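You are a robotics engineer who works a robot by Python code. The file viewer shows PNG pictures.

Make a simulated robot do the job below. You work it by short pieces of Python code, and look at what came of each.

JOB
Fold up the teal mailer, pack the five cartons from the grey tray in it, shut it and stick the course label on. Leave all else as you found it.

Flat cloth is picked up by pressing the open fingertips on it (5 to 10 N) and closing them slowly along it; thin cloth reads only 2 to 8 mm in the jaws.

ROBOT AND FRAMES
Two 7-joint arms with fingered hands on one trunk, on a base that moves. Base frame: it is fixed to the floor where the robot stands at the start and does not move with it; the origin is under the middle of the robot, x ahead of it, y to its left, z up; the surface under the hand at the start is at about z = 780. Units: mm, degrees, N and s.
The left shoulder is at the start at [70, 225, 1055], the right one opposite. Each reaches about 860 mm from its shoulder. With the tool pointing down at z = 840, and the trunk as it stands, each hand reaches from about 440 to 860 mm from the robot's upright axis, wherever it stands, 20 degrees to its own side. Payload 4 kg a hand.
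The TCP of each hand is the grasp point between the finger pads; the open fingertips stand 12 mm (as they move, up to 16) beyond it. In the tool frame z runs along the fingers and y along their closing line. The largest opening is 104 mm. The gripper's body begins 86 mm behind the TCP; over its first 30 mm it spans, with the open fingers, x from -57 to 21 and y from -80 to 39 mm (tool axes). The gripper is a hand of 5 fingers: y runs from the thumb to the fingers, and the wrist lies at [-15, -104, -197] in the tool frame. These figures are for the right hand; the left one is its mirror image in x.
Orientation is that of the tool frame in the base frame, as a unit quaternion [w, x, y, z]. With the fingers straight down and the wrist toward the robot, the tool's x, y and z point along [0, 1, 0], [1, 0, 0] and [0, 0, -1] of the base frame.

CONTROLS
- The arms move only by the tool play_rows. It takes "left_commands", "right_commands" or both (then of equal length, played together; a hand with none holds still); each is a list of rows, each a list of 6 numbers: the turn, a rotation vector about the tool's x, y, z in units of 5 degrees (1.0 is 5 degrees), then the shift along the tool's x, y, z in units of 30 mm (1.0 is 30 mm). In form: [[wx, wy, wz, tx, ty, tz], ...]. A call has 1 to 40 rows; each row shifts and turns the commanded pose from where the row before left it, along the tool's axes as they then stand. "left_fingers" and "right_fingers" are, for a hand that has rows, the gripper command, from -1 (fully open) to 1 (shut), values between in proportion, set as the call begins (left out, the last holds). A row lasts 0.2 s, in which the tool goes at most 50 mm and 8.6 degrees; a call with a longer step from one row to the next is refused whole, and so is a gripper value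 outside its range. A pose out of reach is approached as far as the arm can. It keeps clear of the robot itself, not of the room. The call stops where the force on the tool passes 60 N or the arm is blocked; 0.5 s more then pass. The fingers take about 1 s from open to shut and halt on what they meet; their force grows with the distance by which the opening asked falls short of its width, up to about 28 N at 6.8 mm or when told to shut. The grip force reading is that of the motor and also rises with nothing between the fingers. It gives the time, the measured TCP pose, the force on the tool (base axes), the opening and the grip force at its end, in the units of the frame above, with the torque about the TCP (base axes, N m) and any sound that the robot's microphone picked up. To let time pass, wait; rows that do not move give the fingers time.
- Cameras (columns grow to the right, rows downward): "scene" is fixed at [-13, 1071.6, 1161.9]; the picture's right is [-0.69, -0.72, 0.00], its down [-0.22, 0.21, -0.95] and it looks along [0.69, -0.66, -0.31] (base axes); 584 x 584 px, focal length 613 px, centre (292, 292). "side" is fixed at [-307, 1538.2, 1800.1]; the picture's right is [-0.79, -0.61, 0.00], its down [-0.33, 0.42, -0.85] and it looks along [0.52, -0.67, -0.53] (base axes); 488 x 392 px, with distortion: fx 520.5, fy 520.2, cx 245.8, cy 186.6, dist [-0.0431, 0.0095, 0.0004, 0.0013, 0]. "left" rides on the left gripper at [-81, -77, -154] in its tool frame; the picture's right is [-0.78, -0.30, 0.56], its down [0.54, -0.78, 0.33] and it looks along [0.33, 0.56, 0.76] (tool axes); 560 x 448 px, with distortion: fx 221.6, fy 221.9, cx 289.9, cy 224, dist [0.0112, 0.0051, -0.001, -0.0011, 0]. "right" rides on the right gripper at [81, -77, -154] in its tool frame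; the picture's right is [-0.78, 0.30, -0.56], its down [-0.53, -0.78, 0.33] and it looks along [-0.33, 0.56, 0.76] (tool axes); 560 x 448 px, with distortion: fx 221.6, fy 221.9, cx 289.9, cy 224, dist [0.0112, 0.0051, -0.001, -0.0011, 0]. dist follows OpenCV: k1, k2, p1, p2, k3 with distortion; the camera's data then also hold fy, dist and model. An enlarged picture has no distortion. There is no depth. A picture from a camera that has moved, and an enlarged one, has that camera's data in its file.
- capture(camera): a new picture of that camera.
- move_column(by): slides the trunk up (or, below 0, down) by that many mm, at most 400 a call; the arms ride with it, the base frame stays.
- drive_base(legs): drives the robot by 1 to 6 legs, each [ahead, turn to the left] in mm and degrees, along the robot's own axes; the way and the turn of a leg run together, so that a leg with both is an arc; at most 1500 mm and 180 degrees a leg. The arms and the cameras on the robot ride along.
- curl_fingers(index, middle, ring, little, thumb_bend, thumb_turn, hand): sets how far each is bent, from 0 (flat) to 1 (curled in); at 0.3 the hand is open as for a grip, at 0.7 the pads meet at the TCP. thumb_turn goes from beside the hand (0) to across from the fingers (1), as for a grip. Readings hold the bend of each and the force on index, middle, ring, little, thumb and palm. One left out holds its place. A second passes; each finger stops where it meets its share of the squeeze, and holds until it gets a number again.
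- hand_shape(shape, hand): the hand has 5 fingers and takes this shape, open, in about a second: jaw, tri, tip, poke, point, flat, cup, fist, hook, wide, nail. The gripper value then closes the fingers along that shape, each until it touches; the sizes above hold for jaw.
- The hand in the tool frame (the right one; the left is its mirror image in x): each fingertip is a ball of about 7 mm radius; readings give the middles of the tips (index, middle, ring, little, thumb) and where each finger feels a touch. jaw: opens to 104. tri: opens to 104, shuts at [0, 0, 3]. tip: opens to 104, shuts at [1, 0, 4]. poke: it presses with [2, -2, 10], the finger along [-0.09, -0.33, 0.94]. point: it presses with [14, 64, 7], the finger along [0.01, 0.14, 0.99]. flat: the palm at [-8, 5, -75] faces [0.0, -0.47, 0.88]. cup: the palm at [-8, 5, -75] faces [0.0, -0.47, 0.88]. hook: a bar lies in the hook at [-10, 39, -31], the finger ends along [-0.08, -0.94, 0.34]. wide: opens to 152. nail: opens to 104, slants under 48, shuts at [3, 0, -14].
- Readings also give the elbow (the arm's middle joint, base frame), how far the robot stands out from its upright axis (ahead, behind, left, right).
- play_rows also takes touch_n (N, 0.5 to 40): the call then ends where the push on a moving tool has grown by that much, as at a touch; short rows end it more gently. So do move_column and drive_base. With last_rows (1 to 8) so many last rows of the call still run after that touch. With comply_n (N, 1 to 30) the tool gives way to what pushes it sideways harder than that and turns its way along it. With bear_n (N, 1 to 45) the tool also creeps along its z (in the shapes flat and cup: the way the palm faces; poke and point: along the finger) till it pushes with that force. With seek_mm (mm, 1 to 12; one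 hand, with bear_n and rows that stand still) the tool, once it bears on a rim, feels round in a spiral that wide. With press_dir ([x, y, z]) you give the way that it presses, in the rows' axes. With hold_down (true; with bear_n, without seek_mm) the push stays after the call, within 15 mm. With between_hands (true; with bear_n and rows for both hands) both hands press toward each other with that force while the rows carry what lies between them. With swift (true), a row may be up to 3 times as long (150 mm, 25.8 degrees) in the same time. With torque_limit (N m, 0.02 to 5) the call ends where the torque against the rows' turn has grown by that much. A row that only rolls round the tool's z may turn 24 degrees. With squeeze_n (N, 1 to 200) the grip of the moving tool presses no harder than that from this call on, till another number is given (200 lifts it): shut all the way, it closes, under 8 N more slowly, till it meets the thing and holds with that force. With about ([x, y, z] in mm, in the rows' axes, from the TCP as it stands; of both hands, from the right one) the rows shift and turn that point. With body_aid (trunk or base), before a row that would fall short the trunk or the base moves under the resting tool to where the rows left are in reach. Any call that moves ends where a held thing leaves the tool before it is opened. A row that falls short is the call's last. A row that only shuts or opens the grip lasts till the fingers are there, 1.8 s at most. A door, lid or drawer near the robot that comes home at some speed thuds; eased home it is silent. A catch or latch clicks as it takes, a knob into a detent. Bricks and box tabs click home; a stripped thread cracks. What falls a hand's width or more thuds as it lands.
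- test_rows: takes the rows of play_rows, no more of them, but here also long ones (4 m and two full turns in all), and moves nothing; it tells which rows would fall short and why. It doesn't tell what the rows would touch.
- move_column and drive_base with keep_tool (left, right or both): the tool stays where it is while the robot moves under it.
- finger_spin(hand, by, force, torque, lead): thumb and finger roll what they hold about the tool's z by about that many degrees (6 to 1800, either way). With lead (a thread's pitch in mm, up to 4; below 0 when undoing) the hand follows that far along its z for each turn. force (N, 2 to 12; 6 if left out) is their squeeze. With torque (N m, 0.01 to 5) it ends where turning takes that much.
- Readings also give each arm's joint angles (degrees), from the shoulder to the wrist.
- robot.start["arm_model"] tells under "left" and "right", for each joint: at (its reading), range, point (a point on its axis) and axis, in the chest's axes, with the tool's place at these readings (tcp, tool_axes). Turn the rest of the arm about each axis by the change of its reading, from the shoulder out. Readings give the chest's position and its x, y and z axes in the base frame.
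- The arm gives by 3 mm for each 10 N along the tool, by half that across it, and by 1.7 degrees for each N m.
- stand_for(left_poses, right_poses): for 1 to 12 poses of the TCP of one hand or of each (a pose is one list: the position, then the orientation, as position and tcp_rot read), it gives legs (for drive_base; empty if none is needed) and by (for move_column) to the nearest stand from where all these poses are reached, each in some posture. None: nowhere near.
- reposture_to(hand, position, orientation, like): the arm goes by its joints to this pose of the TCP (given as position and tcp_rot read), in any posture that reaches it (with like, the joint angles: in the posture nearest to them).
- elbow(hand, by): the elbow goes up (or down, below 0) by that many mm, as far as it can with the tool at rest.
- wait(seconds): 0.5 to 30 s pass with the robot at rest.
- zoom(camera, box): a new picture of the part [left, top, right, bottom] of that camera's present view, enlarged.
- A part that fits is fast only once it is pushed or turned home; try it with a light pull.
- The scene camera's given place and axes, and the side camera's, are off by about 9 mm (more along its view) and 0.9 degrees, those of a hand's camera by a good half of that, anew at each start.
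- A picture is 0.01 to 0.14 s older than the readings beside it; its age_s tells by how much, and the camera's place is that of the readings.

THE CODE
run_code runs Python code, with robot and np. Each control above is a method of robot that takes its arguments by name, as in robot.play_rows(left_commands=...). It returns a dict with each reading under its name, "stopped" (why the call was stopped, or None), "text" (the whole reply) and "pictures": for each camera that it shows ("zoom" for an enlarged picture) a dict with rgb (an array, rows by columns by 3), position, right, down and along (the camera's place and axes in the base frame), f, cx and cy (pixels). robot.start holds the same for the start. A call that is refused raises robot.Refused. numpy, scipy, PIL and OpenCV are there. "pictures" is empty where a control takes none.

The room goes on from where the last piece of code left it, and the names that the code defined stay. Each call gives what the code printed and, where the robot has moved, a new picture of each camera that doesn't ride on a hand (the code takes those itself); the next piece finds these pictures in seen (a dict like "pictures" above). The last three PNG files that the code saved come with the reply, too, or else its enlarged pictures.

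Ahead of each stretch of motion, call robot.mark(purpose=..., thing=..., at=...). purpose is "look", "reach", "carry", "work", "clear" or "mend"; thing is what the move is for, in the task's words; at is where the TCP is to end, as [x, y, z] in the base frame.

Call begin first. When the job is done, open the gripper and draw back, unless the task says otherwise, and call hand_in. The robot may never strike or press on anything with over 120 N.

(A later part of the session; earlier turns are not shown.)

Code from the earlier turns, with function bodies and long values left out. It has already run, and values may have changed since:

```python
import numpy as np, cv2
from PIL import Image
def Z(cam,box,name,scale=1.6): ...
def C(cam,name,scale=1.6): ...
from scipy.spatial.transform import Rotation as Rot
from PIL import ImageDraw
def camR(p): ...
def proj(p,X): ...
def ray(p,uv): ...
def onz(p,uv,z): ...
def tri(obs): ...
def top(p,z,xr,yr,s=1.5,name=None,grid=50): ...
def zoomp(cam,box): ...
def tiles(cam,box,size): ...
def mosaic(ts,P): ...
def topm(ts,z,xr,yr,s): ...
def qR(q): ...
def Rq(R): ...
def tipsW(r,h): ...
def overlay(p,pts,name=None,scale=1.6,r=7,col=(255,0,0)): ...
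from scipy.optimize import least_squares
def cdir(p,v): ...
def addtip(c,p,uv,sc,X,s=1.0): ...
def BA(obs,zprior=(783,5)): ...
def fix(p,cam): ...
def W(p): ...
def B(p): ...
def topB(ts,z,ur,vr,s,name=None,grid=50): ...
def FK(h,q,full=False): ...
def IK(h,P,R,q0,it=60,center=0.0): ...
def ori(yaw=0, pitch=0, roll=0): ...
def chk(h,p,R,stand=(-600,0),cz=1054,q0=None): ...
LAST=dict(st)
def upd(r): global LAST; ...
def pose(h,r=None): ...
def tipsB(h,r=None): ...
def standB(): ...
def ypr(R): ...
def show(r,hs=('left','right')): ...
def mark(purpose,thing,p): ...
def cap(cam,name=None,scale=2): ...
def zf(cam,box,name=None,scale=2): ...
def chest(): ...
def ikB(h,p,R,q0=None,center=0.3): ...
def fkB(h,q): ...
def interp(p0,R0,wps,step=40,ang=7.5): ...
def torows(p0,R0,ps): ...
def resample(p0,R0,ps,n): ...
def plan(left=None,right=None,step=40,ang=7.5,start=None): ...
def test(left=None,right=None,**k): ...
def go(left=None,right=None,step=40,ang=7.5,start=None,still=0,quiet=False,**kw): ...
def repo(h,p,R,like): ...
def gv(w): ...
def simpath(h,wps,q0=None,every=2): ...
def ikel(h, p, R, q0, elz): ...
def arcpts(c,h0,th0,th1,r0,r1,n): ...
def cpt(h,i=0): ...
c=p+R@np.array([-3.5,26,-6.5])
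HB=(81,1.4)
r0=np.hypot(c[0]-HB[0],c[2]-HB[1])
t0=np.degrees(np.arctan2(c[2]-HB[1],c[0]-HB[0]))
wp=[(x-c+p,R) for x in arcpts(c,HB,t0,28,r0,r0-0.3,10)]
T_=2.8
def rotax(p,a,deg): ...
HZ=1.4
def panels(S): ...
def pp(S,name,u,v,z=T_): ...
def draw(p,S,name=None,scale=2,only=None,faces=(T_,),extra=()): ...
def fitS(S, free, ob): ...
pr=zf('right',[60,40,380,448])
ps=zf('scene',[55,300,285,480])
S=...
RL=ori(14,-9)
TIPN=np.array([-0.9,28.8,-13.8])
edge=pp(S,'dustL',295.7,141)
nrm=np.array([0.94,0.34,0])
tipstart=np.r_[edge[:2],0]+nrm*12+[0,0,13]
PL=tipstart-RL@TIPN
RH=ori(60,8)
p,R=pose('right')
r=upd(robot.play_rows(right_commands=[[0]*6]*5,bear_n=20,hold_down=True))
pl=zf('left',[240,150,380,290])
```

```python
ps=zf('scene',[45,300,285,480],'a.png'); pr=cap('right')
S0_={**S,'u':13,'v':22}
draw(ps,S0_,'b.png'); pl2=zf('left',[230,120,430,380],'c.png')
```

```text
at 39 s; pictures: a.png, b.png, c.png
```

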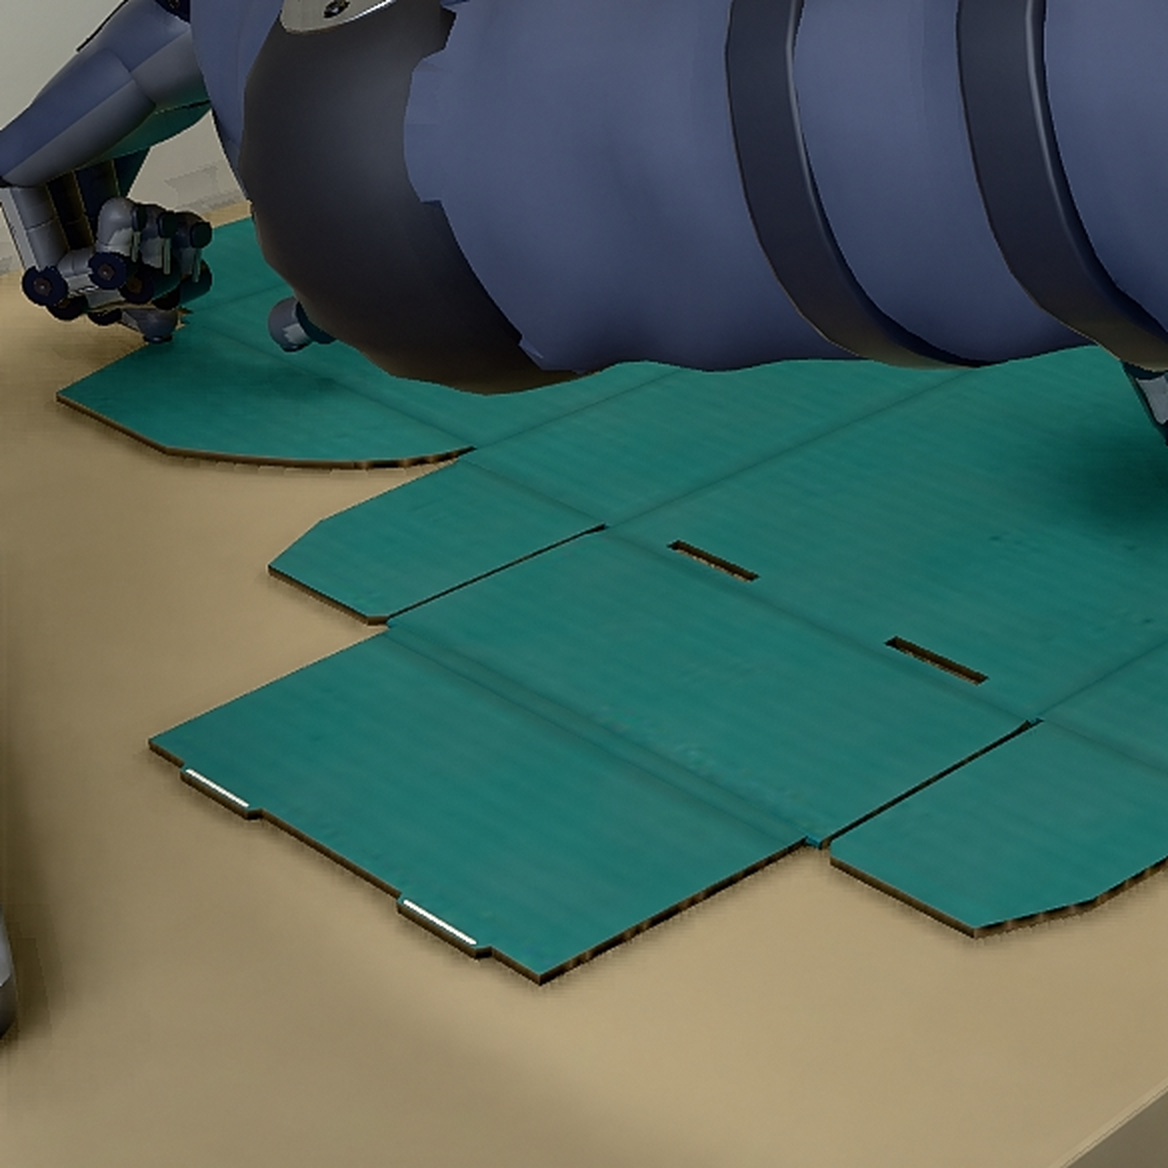

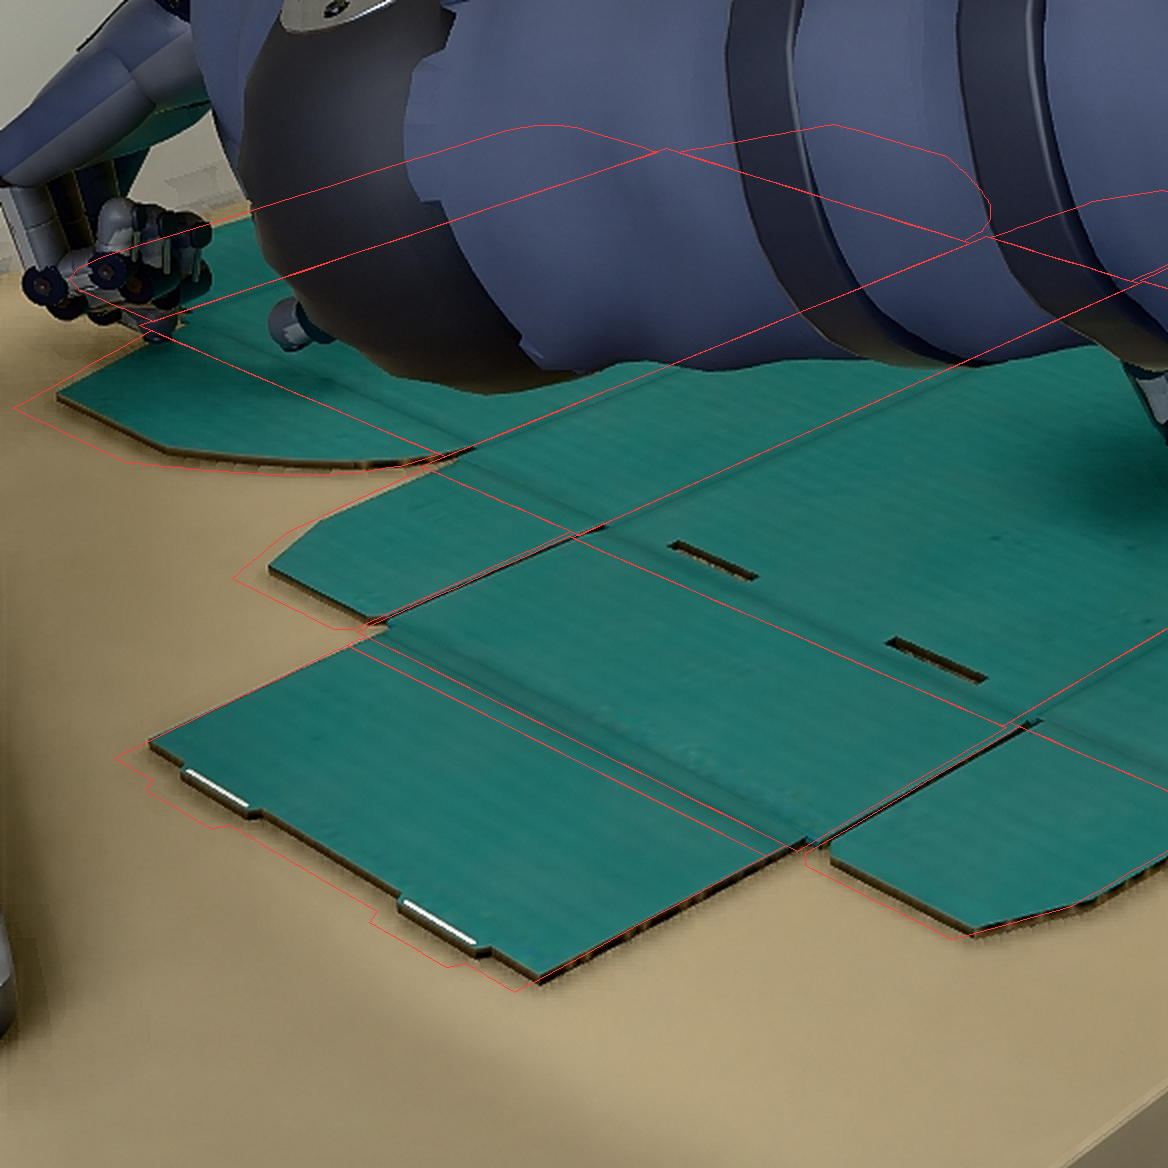

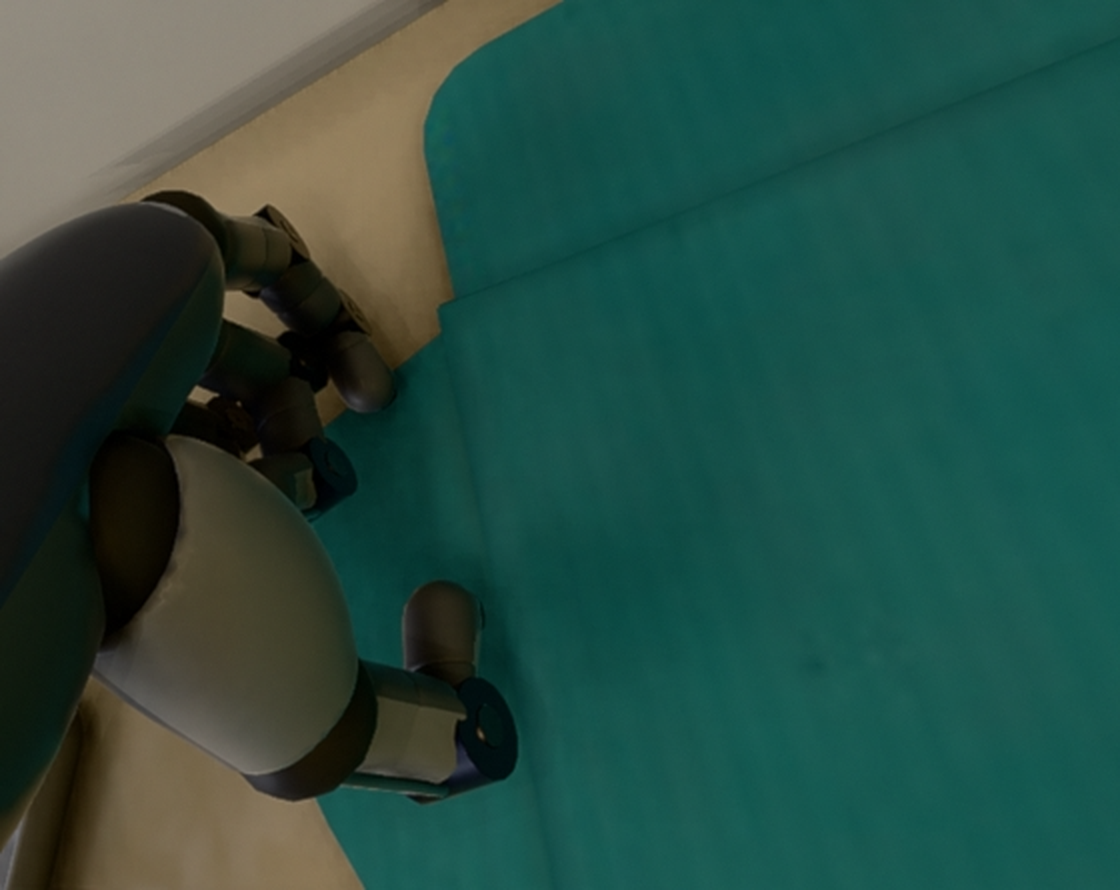

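```python
S=fitS(S,['u','v','yaw'],[(ps,2,(150,740),'inL',75.5,273),(ps,2,(540,976),'inL',-75.5,273),(ps,2,(58,394),'dustL',283,176.5),(ps,2,(975,928),'feL',-134.5,200),(pl,2,(463,378),'lid',311.5,114.5)])
edge=pp(S,'dustL',296.6,138); print(edge)
tipstart=np.r_[edge[:2],0]+nrm*12+[0,0,12.5]; PL=tipstart-RL@TIPN; print(PL)
p,R=pose('left')
test(left=[(PL+[0,0,-6],RL)])
mark('reach','teal mailer lid edge',PL+[0,0,-5])
r=go(left=[(PL,RL,6),(PL+[0,0,-9],RL,1.5)],touch_n=2.0); print(tipsB('left')[0])
if r['stopped'] and tipsB('left')[0][2]<9.2:
    p,R=pose('left'); mark('work','fold teal mailer lid and back wall',p-nrm*10)
    r=go(left=[(p-nrm*16,R,2)],touch_n=4.5); print(tipsB('left')[0],r['left_fingertips'][0])
pl=zf('left',[240,190,340,270]); draw(pl,S,'b.png');
```

```text
{'u': 10.1, 'v': 12.95, 'yaw': -0.33} res [0.3 0.6 1.2 0.7 1.7]
[307.5 149.2   2.8]
[288.9 146.8   3.4]
rows 1 every row is in reach
left fingertips at the last pose, as now bent (base frame): [[893.0, 712.0, 786.0], [865.0, 711.0, 824.0], [857.0, 725.0, 832.0], [853.0, 736.0, 839.0], [839.0, 690.0, 796.0]]
t 41.7 stopped: stopped in row 9 (left hand): the force on the tool changed by as much as was asked; the commanded pose now lies on the row's line, as far along as the tool got | stand [-450.7    8.7    0.6] cz 1056.2
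  left p [288.8 148.1  -1.6] ypr [14.  -9.   0.1] F [ 0.1 -0.2  1.4] w 42.6 ff [1.9, 0.0, 0.0, 0.0, 0.0, 0.1] q [ 74.   9. -64.  42.  43. -73.  44.] el [-64. 271. 196.]
  > left_touch: [[-4.0, 25.7, -6.0], -, -, -, -]
  > left joints allow a turn about the tool's z of: [50.0, -30.0]
  > stopped in row 9 (left hand): the force on the tool changed by as much as was asked; the commanded pose now lies on the row's line, as far along as the tool got
[318.8 155.    8.3]
t 43.7 stopped: stopped in row 7 (left hand): the force on the tool changed by as much as was asked; the commanded pose now lies on the row's line, as far along as the tool got | stand [-450.7    8.7    0.6] cz 1056.2
  left p [281.1 144.1  -0.4] ypr [14.  -9.   0.1] F [3.  0.7 2. ] w 46.0 ff [4.8, 0.0, 0.1, 0.1, 0.0, 0.0] q [ 73.  11. -64.  47.  42. -75.  46.] el [-71. 280. 193.]
  > left_touch: [[-0.7, 27.3, -7.7], -, -, -, -]
  > left joints allow a turn about the tool's z of: [60.0, -30.0]
  > stopped in row 7 (left hand): the force on the tool changed by as much as was asked; the commanded pose now lies on the row's line, as far along as the tool got
[311.8 151.    8.1] [-0.7, 29.7, -13.3]
at 44 s; pictures: scene, side, b.png
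```

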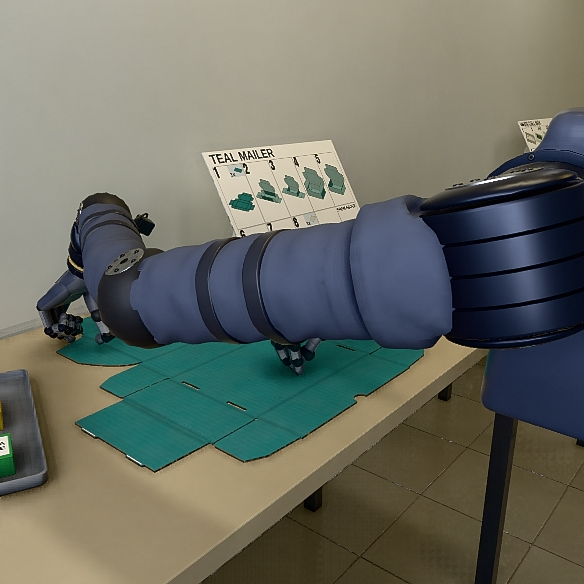

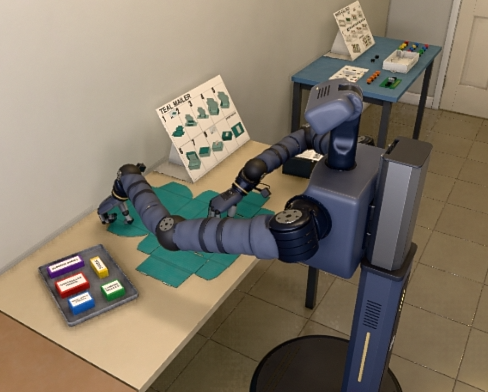

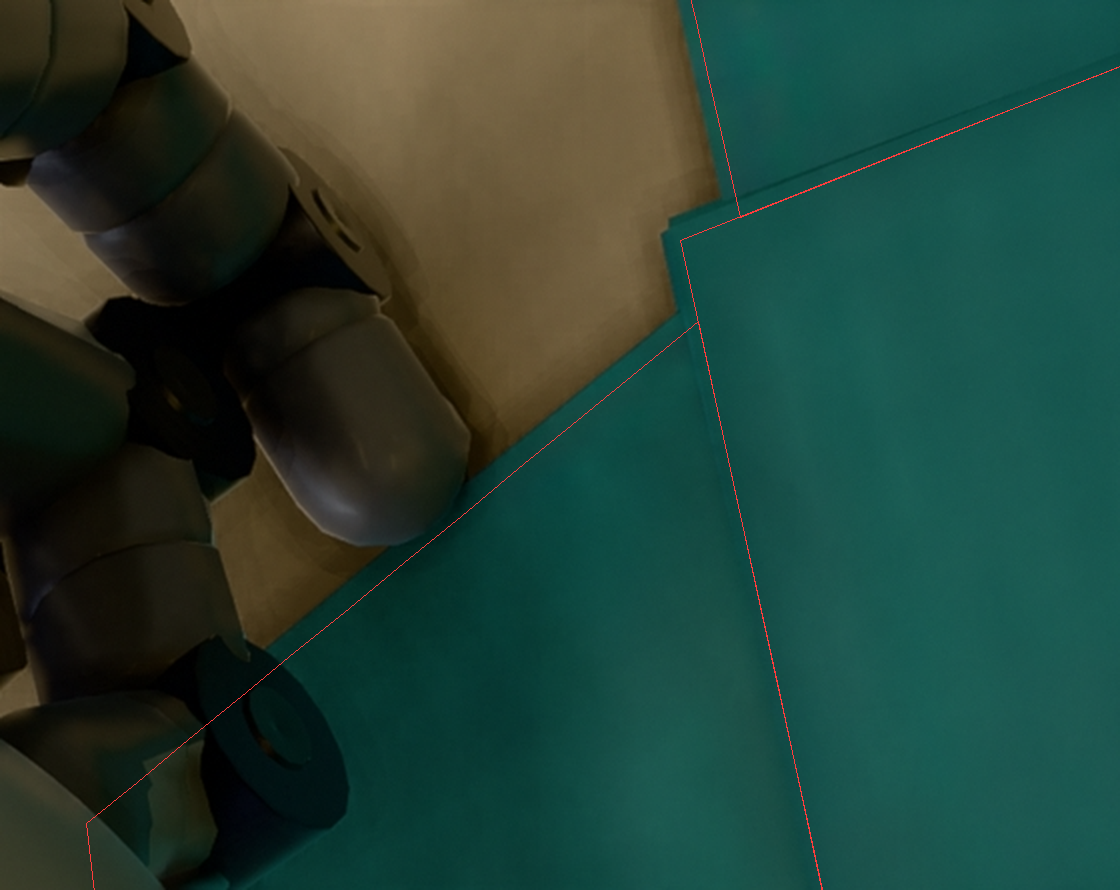

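```python
show(r,['right'])
p,R=pose('left'); c=p+R@np.array([-0.7,26.5,-6.5]); HL=(pp(S,'lid',152.2,138)[0],1.4)
r0=np.hypot(c[0]-HL[0],c[2]-HL[1]); t0=np.degrees(np.arctan2(c[2]-HL[1],c[0]-HL[0])); print(c,HL,r0,t0)
pts=arcpts(c,HL,t0,t0+1.2,r0,r0-1.2,2)+arcpts(c,HL,t0+1.2,6,r0-1.2,r0-1.5,3)+arcpts(c,HL,6,30,r0-1.5,r0-1.5,10)
wp=[(x-c+p,R) for x in pts]
def pdir(R,th): 
    d=-np.array([np.cos(np.radians(th)),0.0,np.sin(np.radians(th))]); return [float(x) for x in R.T@d]
mark('work','fold teal mailer lid and back wall',wp[-1][0])
r=go(left=wp,still=2,bear_n=5.5,press_dir=pdir(R,13))
pl=cap('left'); pr=cap('right'); 
p2,R2=pose('left'); c2=p2+R2@np.array([-0.7,26.5,-6.5]); print(c2,np.hypot(c2[0]-HL[0],c2[2]-HL[1]),np.degrees(np.arctan2(c2[2]-HL[1],c2[0]-HL[0])))
draw(pl,{**S,'lid':30},'a.png');draw(pr,{**S,'lid':30},'b.png');
```

```text
t 43.7 stopped: stopped in row 7 (left hand): the force on the tool changed by as much as was asked; the commanded pose now lies on the row's line, as far along as the tool got | stand [-450.7    8.7    0.6] cz 1056.2
  right p [-34.8  10.1  14. ] ypr [60.2  8.9  0. ] F [-0.  -0.9 20.6] w 0.0 ff [0.0, 0.0, 0.0, 0.1, 0.1, 0.0] q [ 70.  42. -86. 127.  50. -51.  32.] el [-137. -422.  191.]
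  > left_touch: [[-0.7, 27.3, -7.7], -, -, -, -]
  > left joints allow a turn about the tool's z of: [60.0, -30.0]
  > stopped in row 7 (left hand): the force on the tool changed by as much as was asked; the commanded pose now lies on the row's line, as far along as the tool got
[307.7 150.    1.9] (np.float64(163.0922941010253), 1.4) 144.5771473551793 0.19276705172892067
t 47.3 stopped: None | stand [-450.8    8.7    0.6] cz 1057.3
  left p [267.9 148.5  70. ] ypr [14.5 -9.   0.2] F [6.5 4.7 1.5] w 42.4 ff [7.9, 0.0, 0.0, 0.1, 0.0, 0.1] q [ 78.  14. -61.  55.  44. -85.  47.] el [-64. 297. 218.]
  > left_mean force: [7.72, 4.97, 1.69]
  > left_touch: [[-4.8, 24.6, -7.3], -, -, -, -]
  > right_mean force: [-2.29, -2.55, 19.5]
  > left joints allow a turn about the tool's z of: [70.0, -40.0]
[294.4 154.6  72.3] 149.1862029159339 28.355430451463004
at 47 s; pictures: scene, side, a.png, b.png
```

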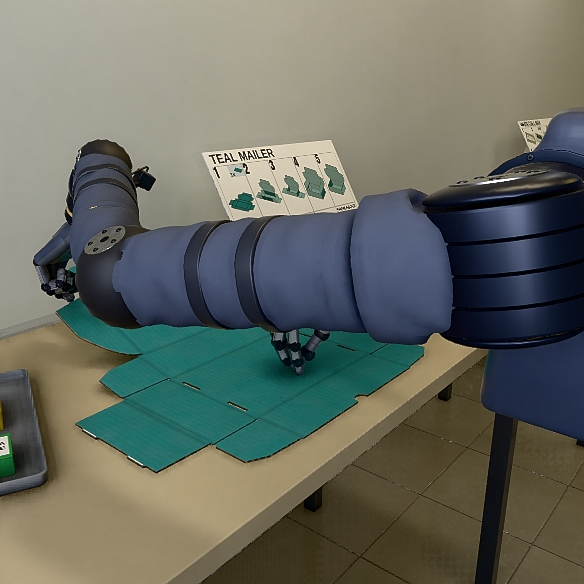

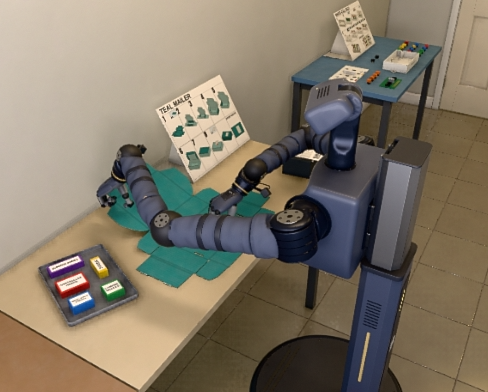

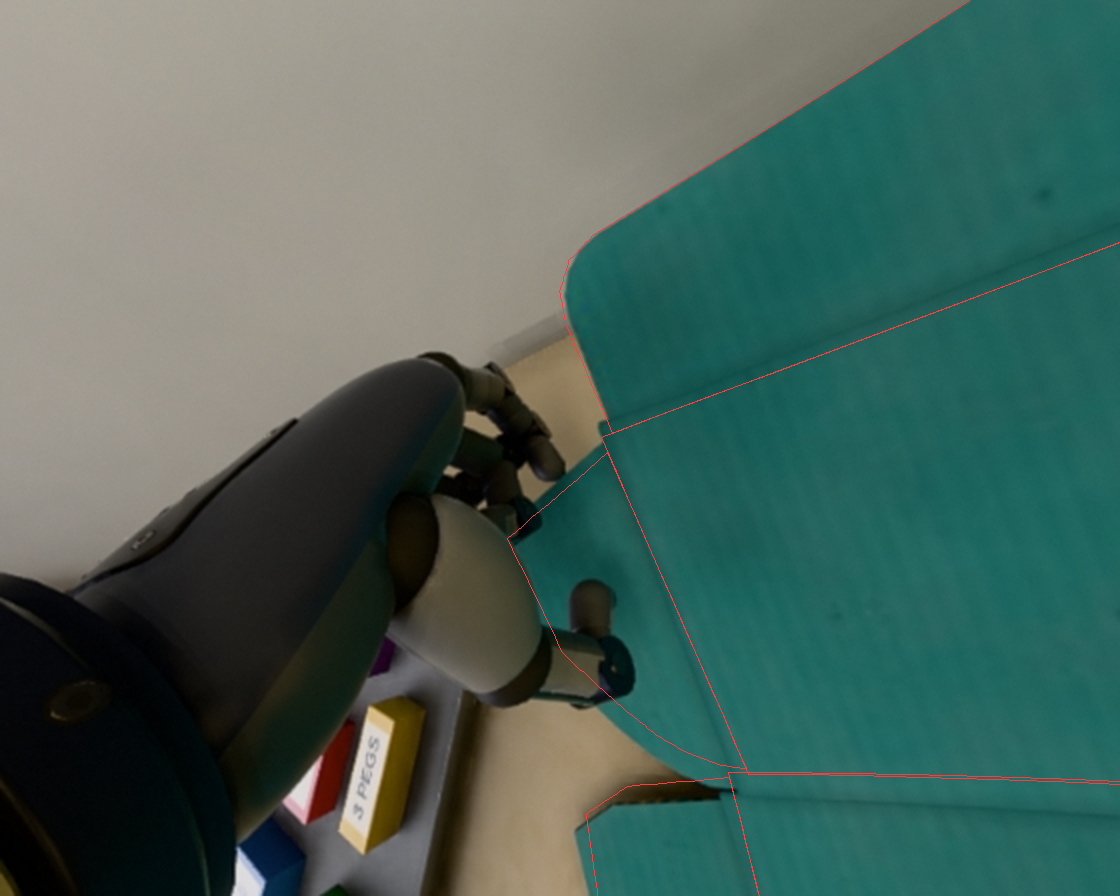

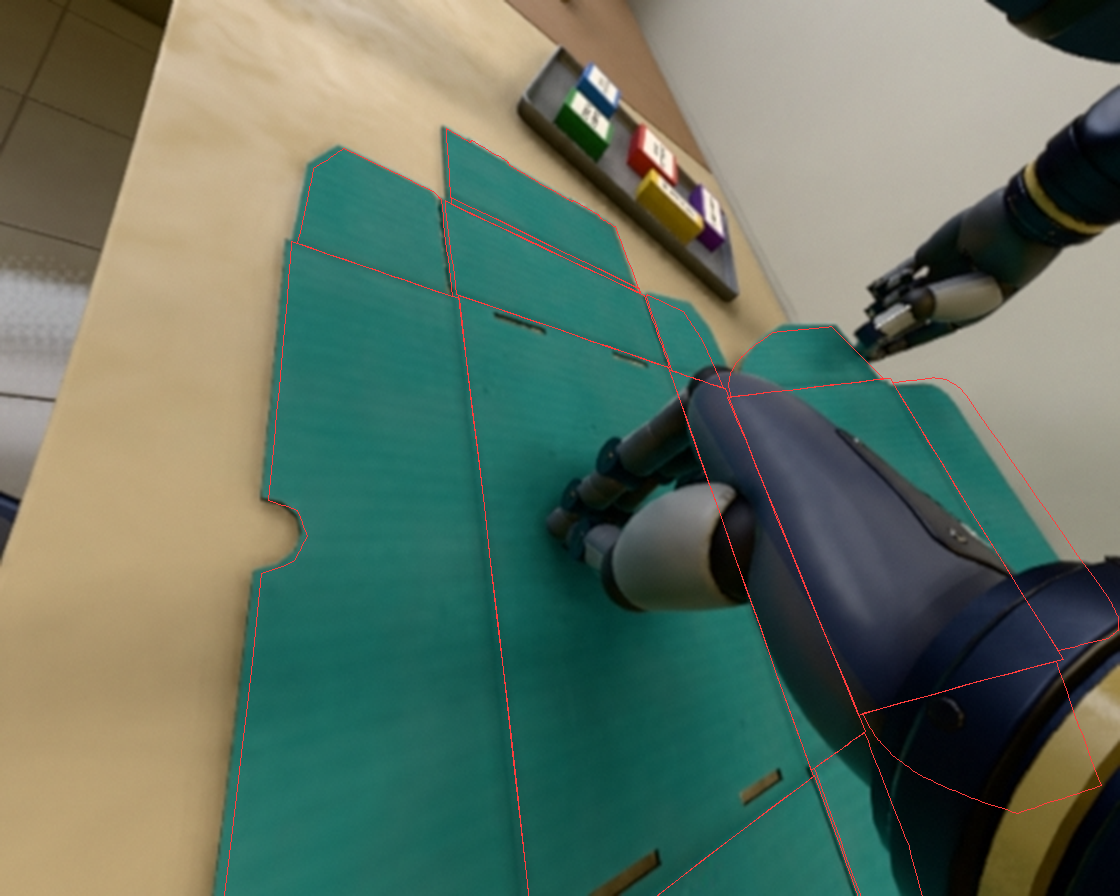

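```python
ps=zf('scene',[45,280,205,440],'a.png'); sd=zf('side',[90,150,210,260],'b.png',2.4); pl3=zf('left',[270,180,470,448],'c.png')
```

```text
at 47 s; pictures: a.png, b.png, c.png
```

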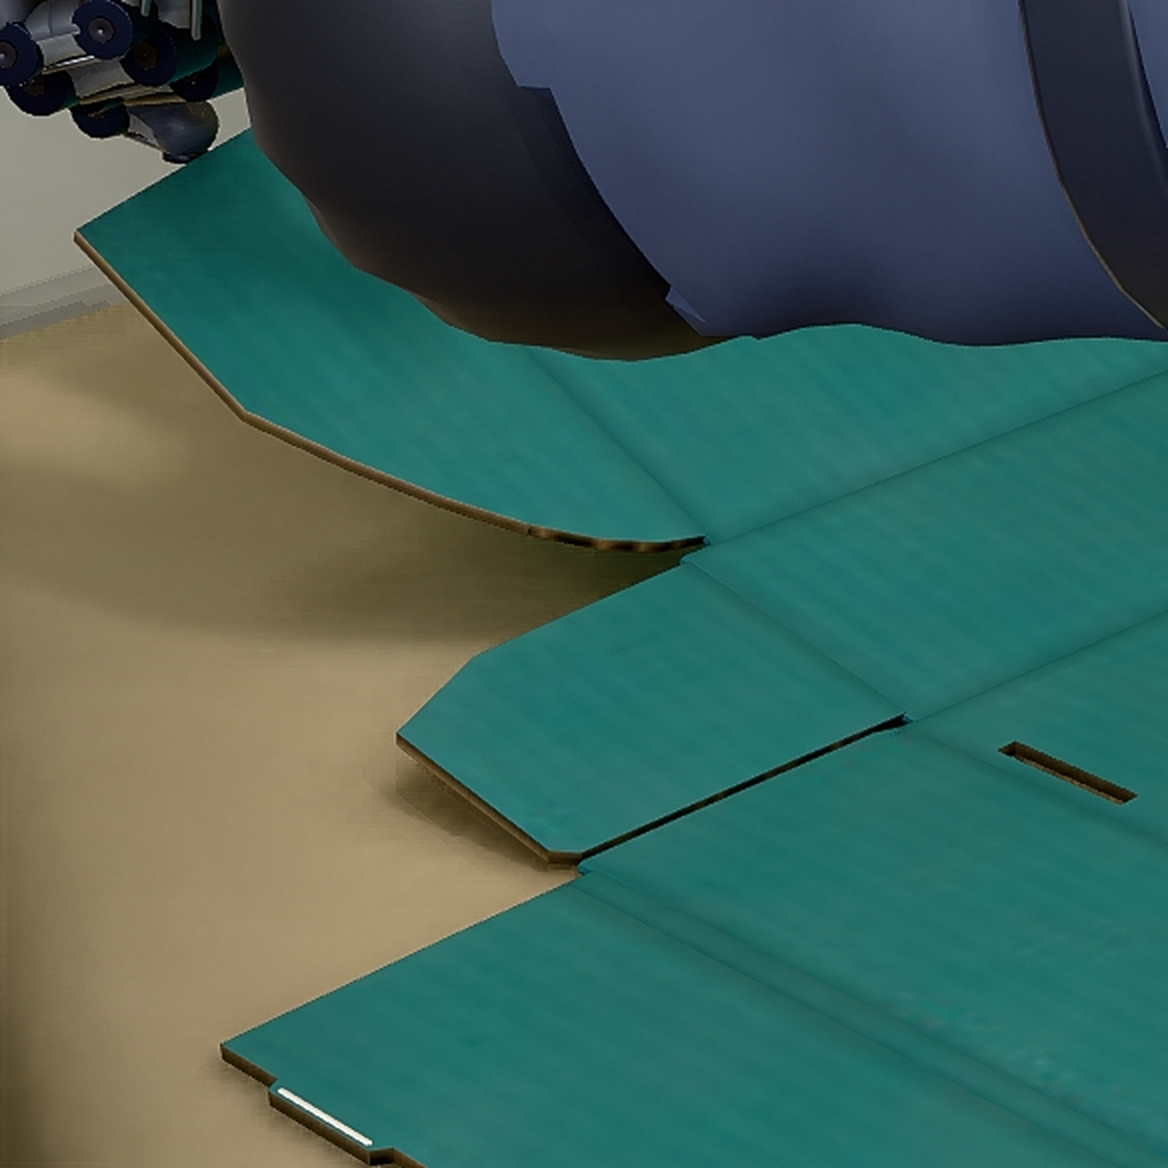

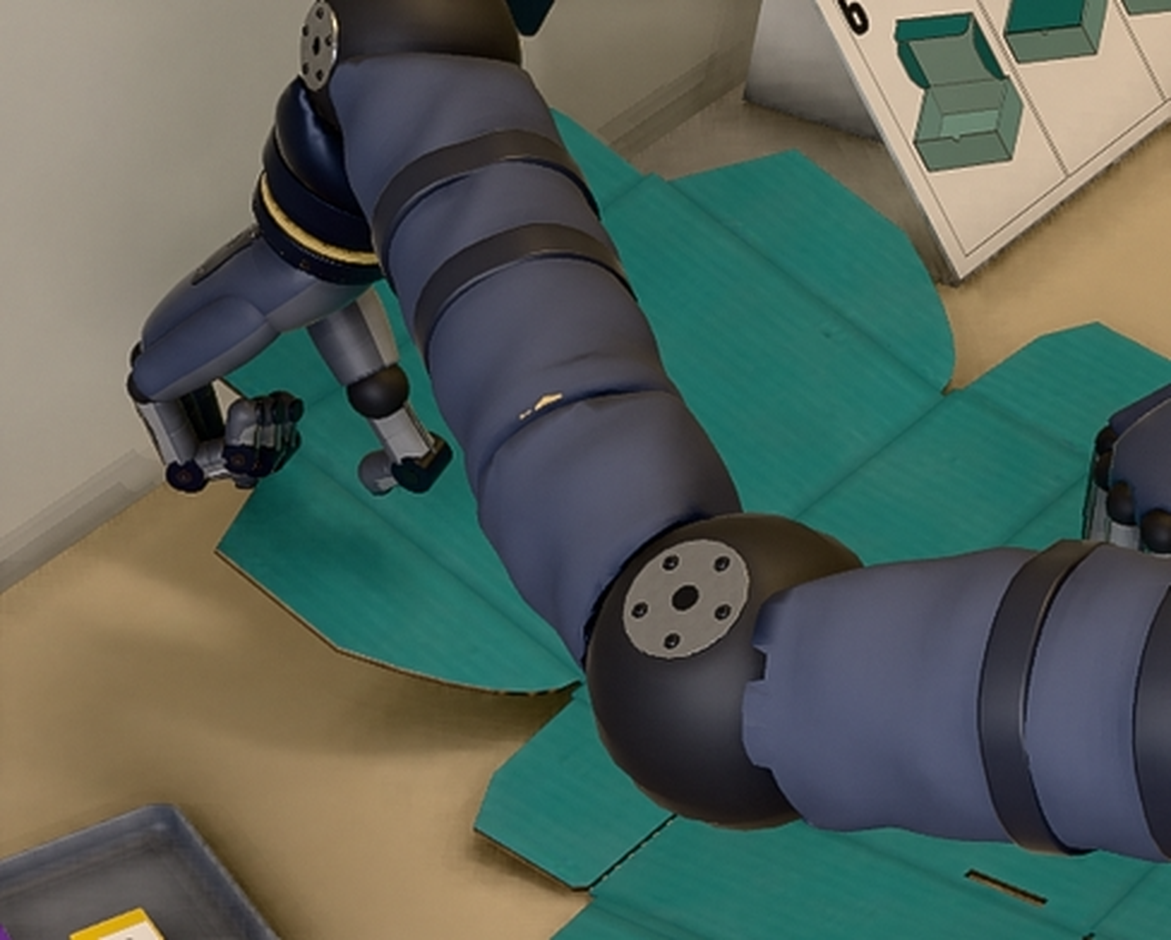

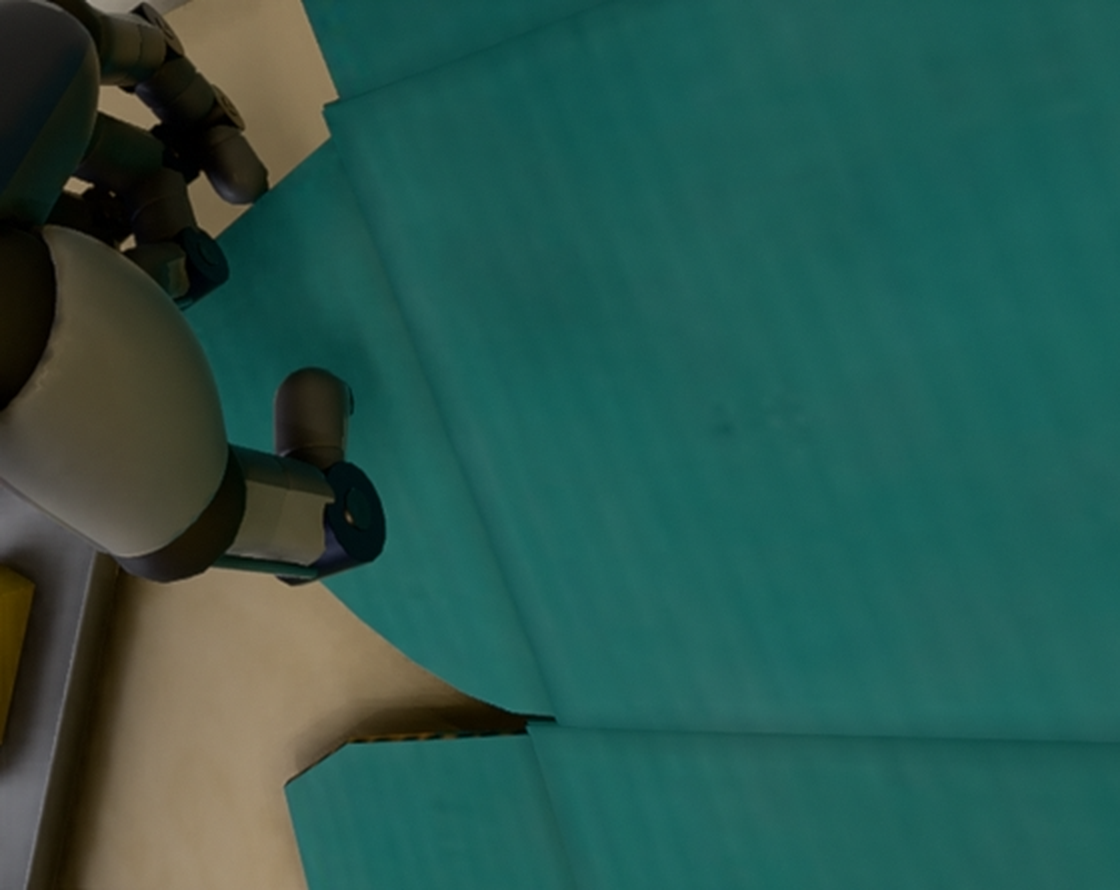

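```python
S=fitS({**S,'back':8,'lid':15},['u','v','yaw','back','lid','dustL','dustR'],[(ps,2,(222,1044),'inL',75.5,273),(ps,2,(398,735),'beL',134.2,200),(ps,2,(76,233),'dustL',283,176.5),(ps,2,(245,411),'dustL',222,176.5),(ps,2,(1136,796),'base',26.5,117),(pr,2,(262,497),'front',-152.5,11),(pr,2,(254,573),'front',-152.5,-11),
 (sd,2.4,(797,151),'dustR',283,-176.5),(sd,2.4,(217,549),'dustL',283,176.5),(sd,2.4,(1098,323),'beR',134.2,-200),(sd,2.4,(656,174),'lid',311.5,-114.5),(pl3,2,(325,104),'lid',311.5,114.5),(pl3,2,(286,785),'beL',134.2,200)])
print(LAST['left_torque'])
```

```text
{'u': 8.5, 'v': 14.19, 'yaw': -0.44, 'back': 10.19, 'lid': 13.0, 'dustL': 3.35, 'dustR': -0.57} res [0.4 0.4 0.7 0.8 0.7 0.5 1.1 0.5 0.1 1.  0.7 1.9 0.1]
[0.01, -0.01, 0.08]
at 47 s; pictures: none, as the robot has not moved
```

```python
def chord(h='left',off=(-3,25.5,-7)):
    p,R=pose(h); c=p+R@np.array(off); HB=(pp(S,'back',81.3,138,HZ)[0],1.4)
    return p,R,c,HB,np.hypot(c[0]-HB[0],c[2]-HB[1]),np.degrees(np.arctan2(c[2]-HB[1],c[0]-HB[0]))
def pdir2(R,th,vv=0.36):
    d=-np.array([np.cos(np.radians(th)),vv,np.sin(np.radians(th))]); d/=np.linalg.norm(d); return [float(x) for x in R.T@d]
p,R,c,HB,r0,t0=chord(); print(c,HB,r0,t0)
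wp=[(x-c+p,R) for x in arcpts(c,HB,t0,t0+3,r0,r0+0.3,2)+arcpts(c,HB,t0+3,40,r0+0.3,r0+0.3,8)]
mark('work','fold teal mailer back wall',wp[-1][0])
r=go(left=wp,still=2,bear_n=4.5,press_dir=pdir2(R,36))
print(chord()[2:])
ps=zf('scene',[45,240,245,440],'a.png'); sd=zf('side',[90,140,230,260],'b.png',2.4); pr=cap('right','c.png')
```

```text
[294.1 152.1  72.9] (np.float64(90.85735622686052), 1.4) 215.42435066645373 19.38308493145265
t 50.1 stopped: None | stand [-450.7    8.7    0.6] cz 1056.1
  left p [220.  141.2 132. ] ypr [14.1 -9.2  0.1] F [ 1.3 -0.3 -0.1] w 43.2 ff [0.0, 0.1, 0.0, 0.0, 0.0, 0.0] q [ 79.  19. -58.  71.  46. -97.  52.] el [-71. 329. 229.]
  > left_mean force: [0.04, 0.09, 0.17]
  > right_mean force: [-1.33, -1.46, 20.34]
  > left joints allow a turn about the tool's z of: [90.0, -70.0]
(array([246.2, 144.7, 134.8]), (np.float64(90.85735622686052), 1.4), np.float64(204.766054793856), np.float64(40.65831557263339))
at 50 s; pictures: scene, side, a.png, b.png, c.png
```

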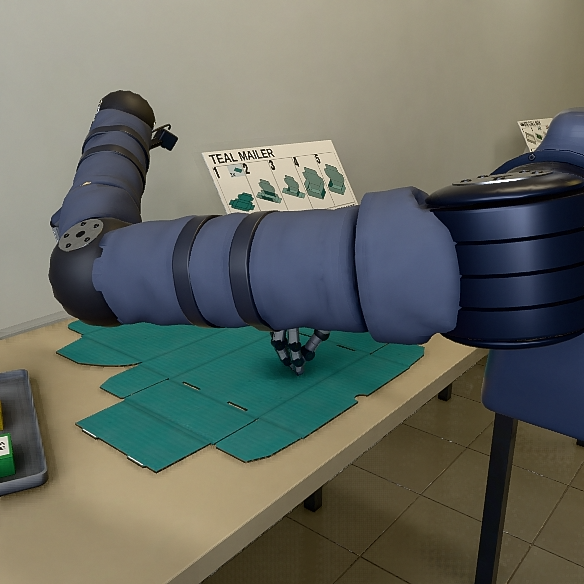

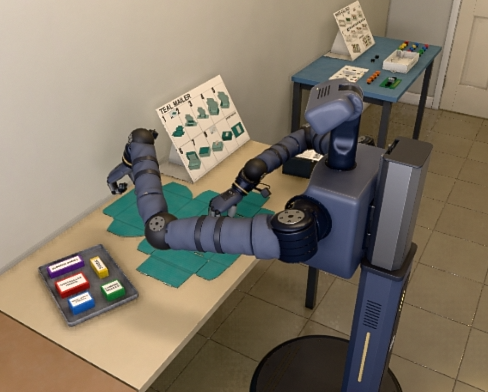

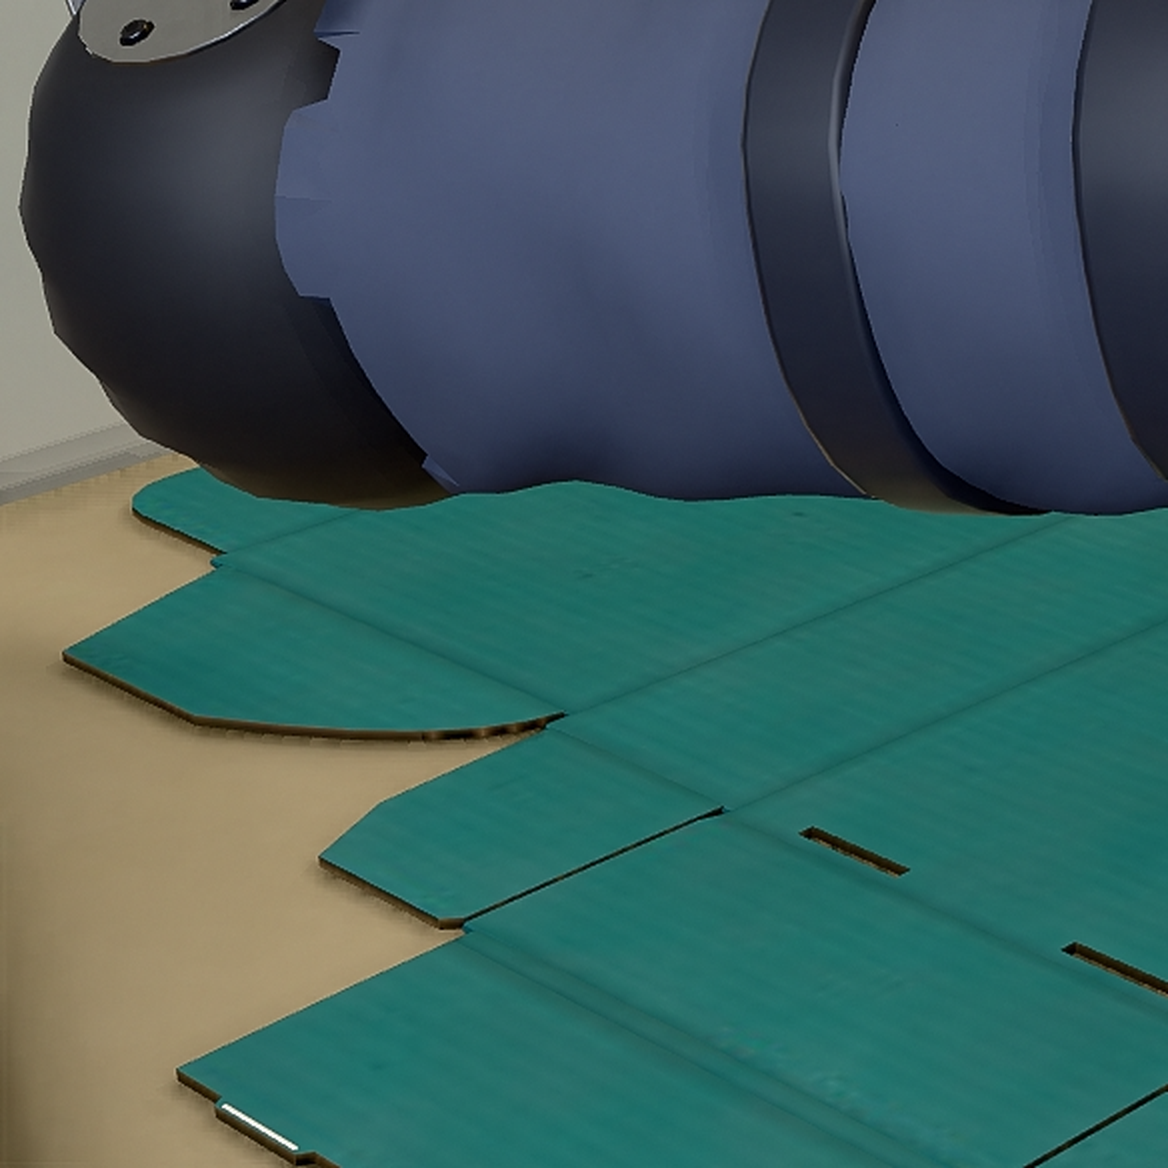

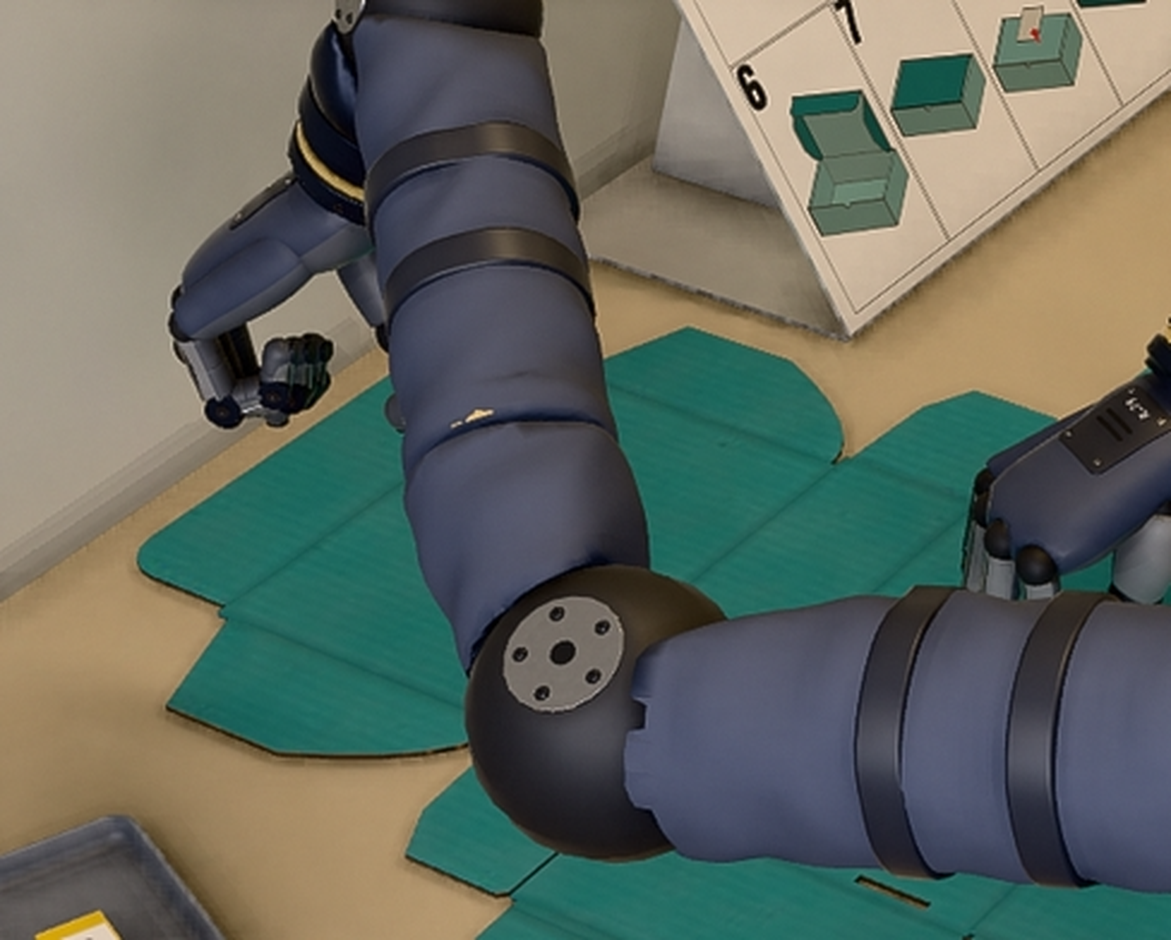

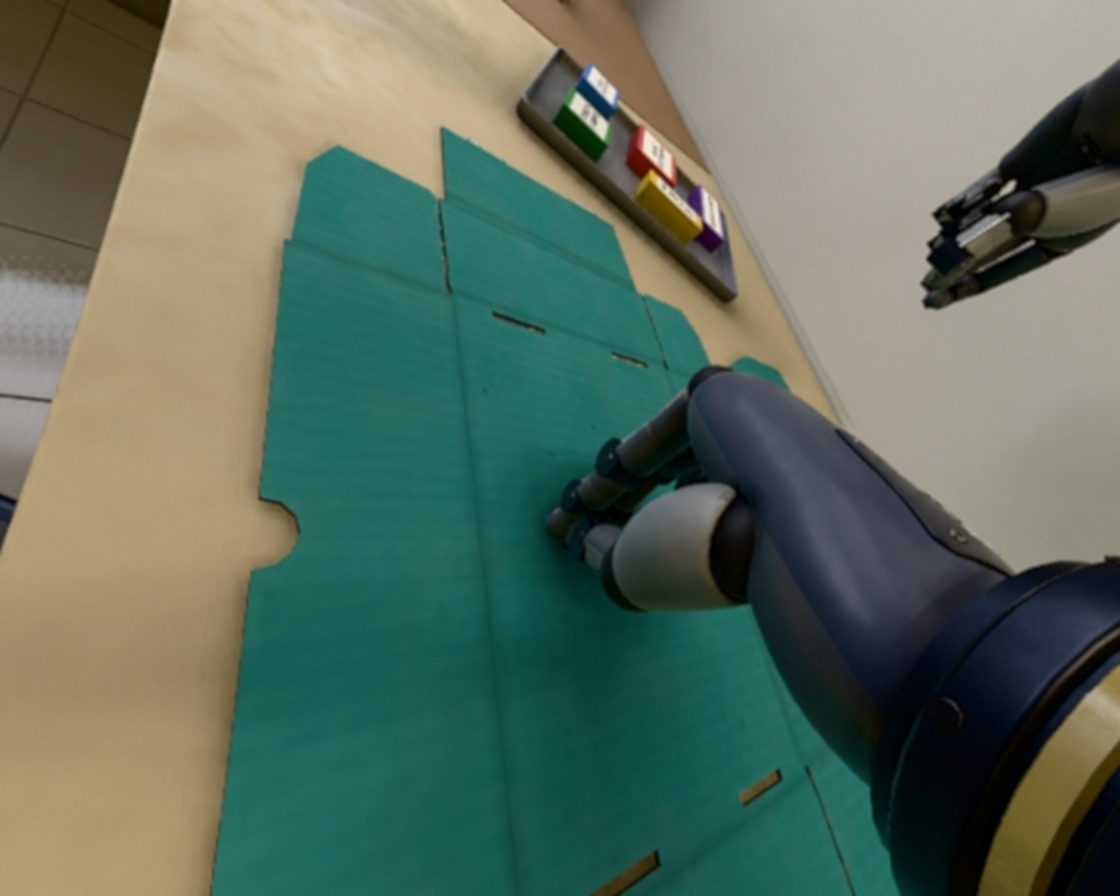

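```python
S.update(back=0,lid=0,dustL=0,dustR=0)
uc,vc=S['u'],S['v']
RH=ori(30,0); PH=np.array([uc-66,vc+10,24.])
q,e,a,pts=ikB('right',PH,RH); print(q,e,pts[3],pts[5])
mark('mend','teal mailer base',PH)
p,R=pose('right'); r=go(right=[(p+[0,0,22],R,12)])
r=upd(robot.hand_shape(shape='hook',hand='left')); print(r['left_fingertips'],r['left_bend'])
r=go(right=[(PH+[0,0,6],RH,8),(PH,RH,3)],right_fingers=-1); print(tipsB('right'))
zf('side',[95,160,155,215],'a.png'); cap('left','b.png'); zf('right',[380,60,560,220],'c.png')
```

```text
[ 75.4  27.2 -88.6 131.1  41.3 -84.   74.3] 0.026545890458388437 [ -85.4 -346.2  201.5] [-140.5  -41.2  221.1]
t 50.9 stopped: None | stand [-450.7    8.7    0.6] cz 1056.9
  right p [-34.7   7.2  24.5] ypr [60.2  8.3  0.1] F [1.1 0.5 0. ] w 0.0 ff [0.0, 0.0, 0.1, 0.1, 0.0, 0.0] q [ 71.  42. -85. 128.  53. -52.  32.] el [-135. -421.  196.]
  > right joints allow a turn about the tool's z of: [130.0, -210.0]
[[-7.8, 36.0, -13.7], [10.4, 38.2, -9.6], [27.5, 34.2, -14.1], [47.1, 24.9, -28.4], [-48.9, 48.8, -42.5]] [0.55, 0.52, 0.54, 0.62, 0.77, 0.17]
t 54.8 stopped: None | stand [-450.8    8.7    0.6] cz 1055.8
  right p [-56.2  26.3  24.4] ypr [29.9 -0.1 -0.3] F [ 0.4 -0.1 -0.4] w 96.8 ff [0.1, 0.0, 0.0, 0.0, 0.1, 0.0] q [ 71.  26. -84. 131.  40. -88.  71.] el [ -92. -340.  175.]
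  > right joints allow a turn about the tool's z of: [90.0, -240.0]
[[  -8.5   61.2   21. ]
 [  -0.4   46.1   20.2]
 [   8.7   32.    24.7]
 [  11.1   16.8   41.2]
 [-107.2   -3.6   23. ]]
at 58 s; pictures: scene, side, a.png, b.png, c.png
```

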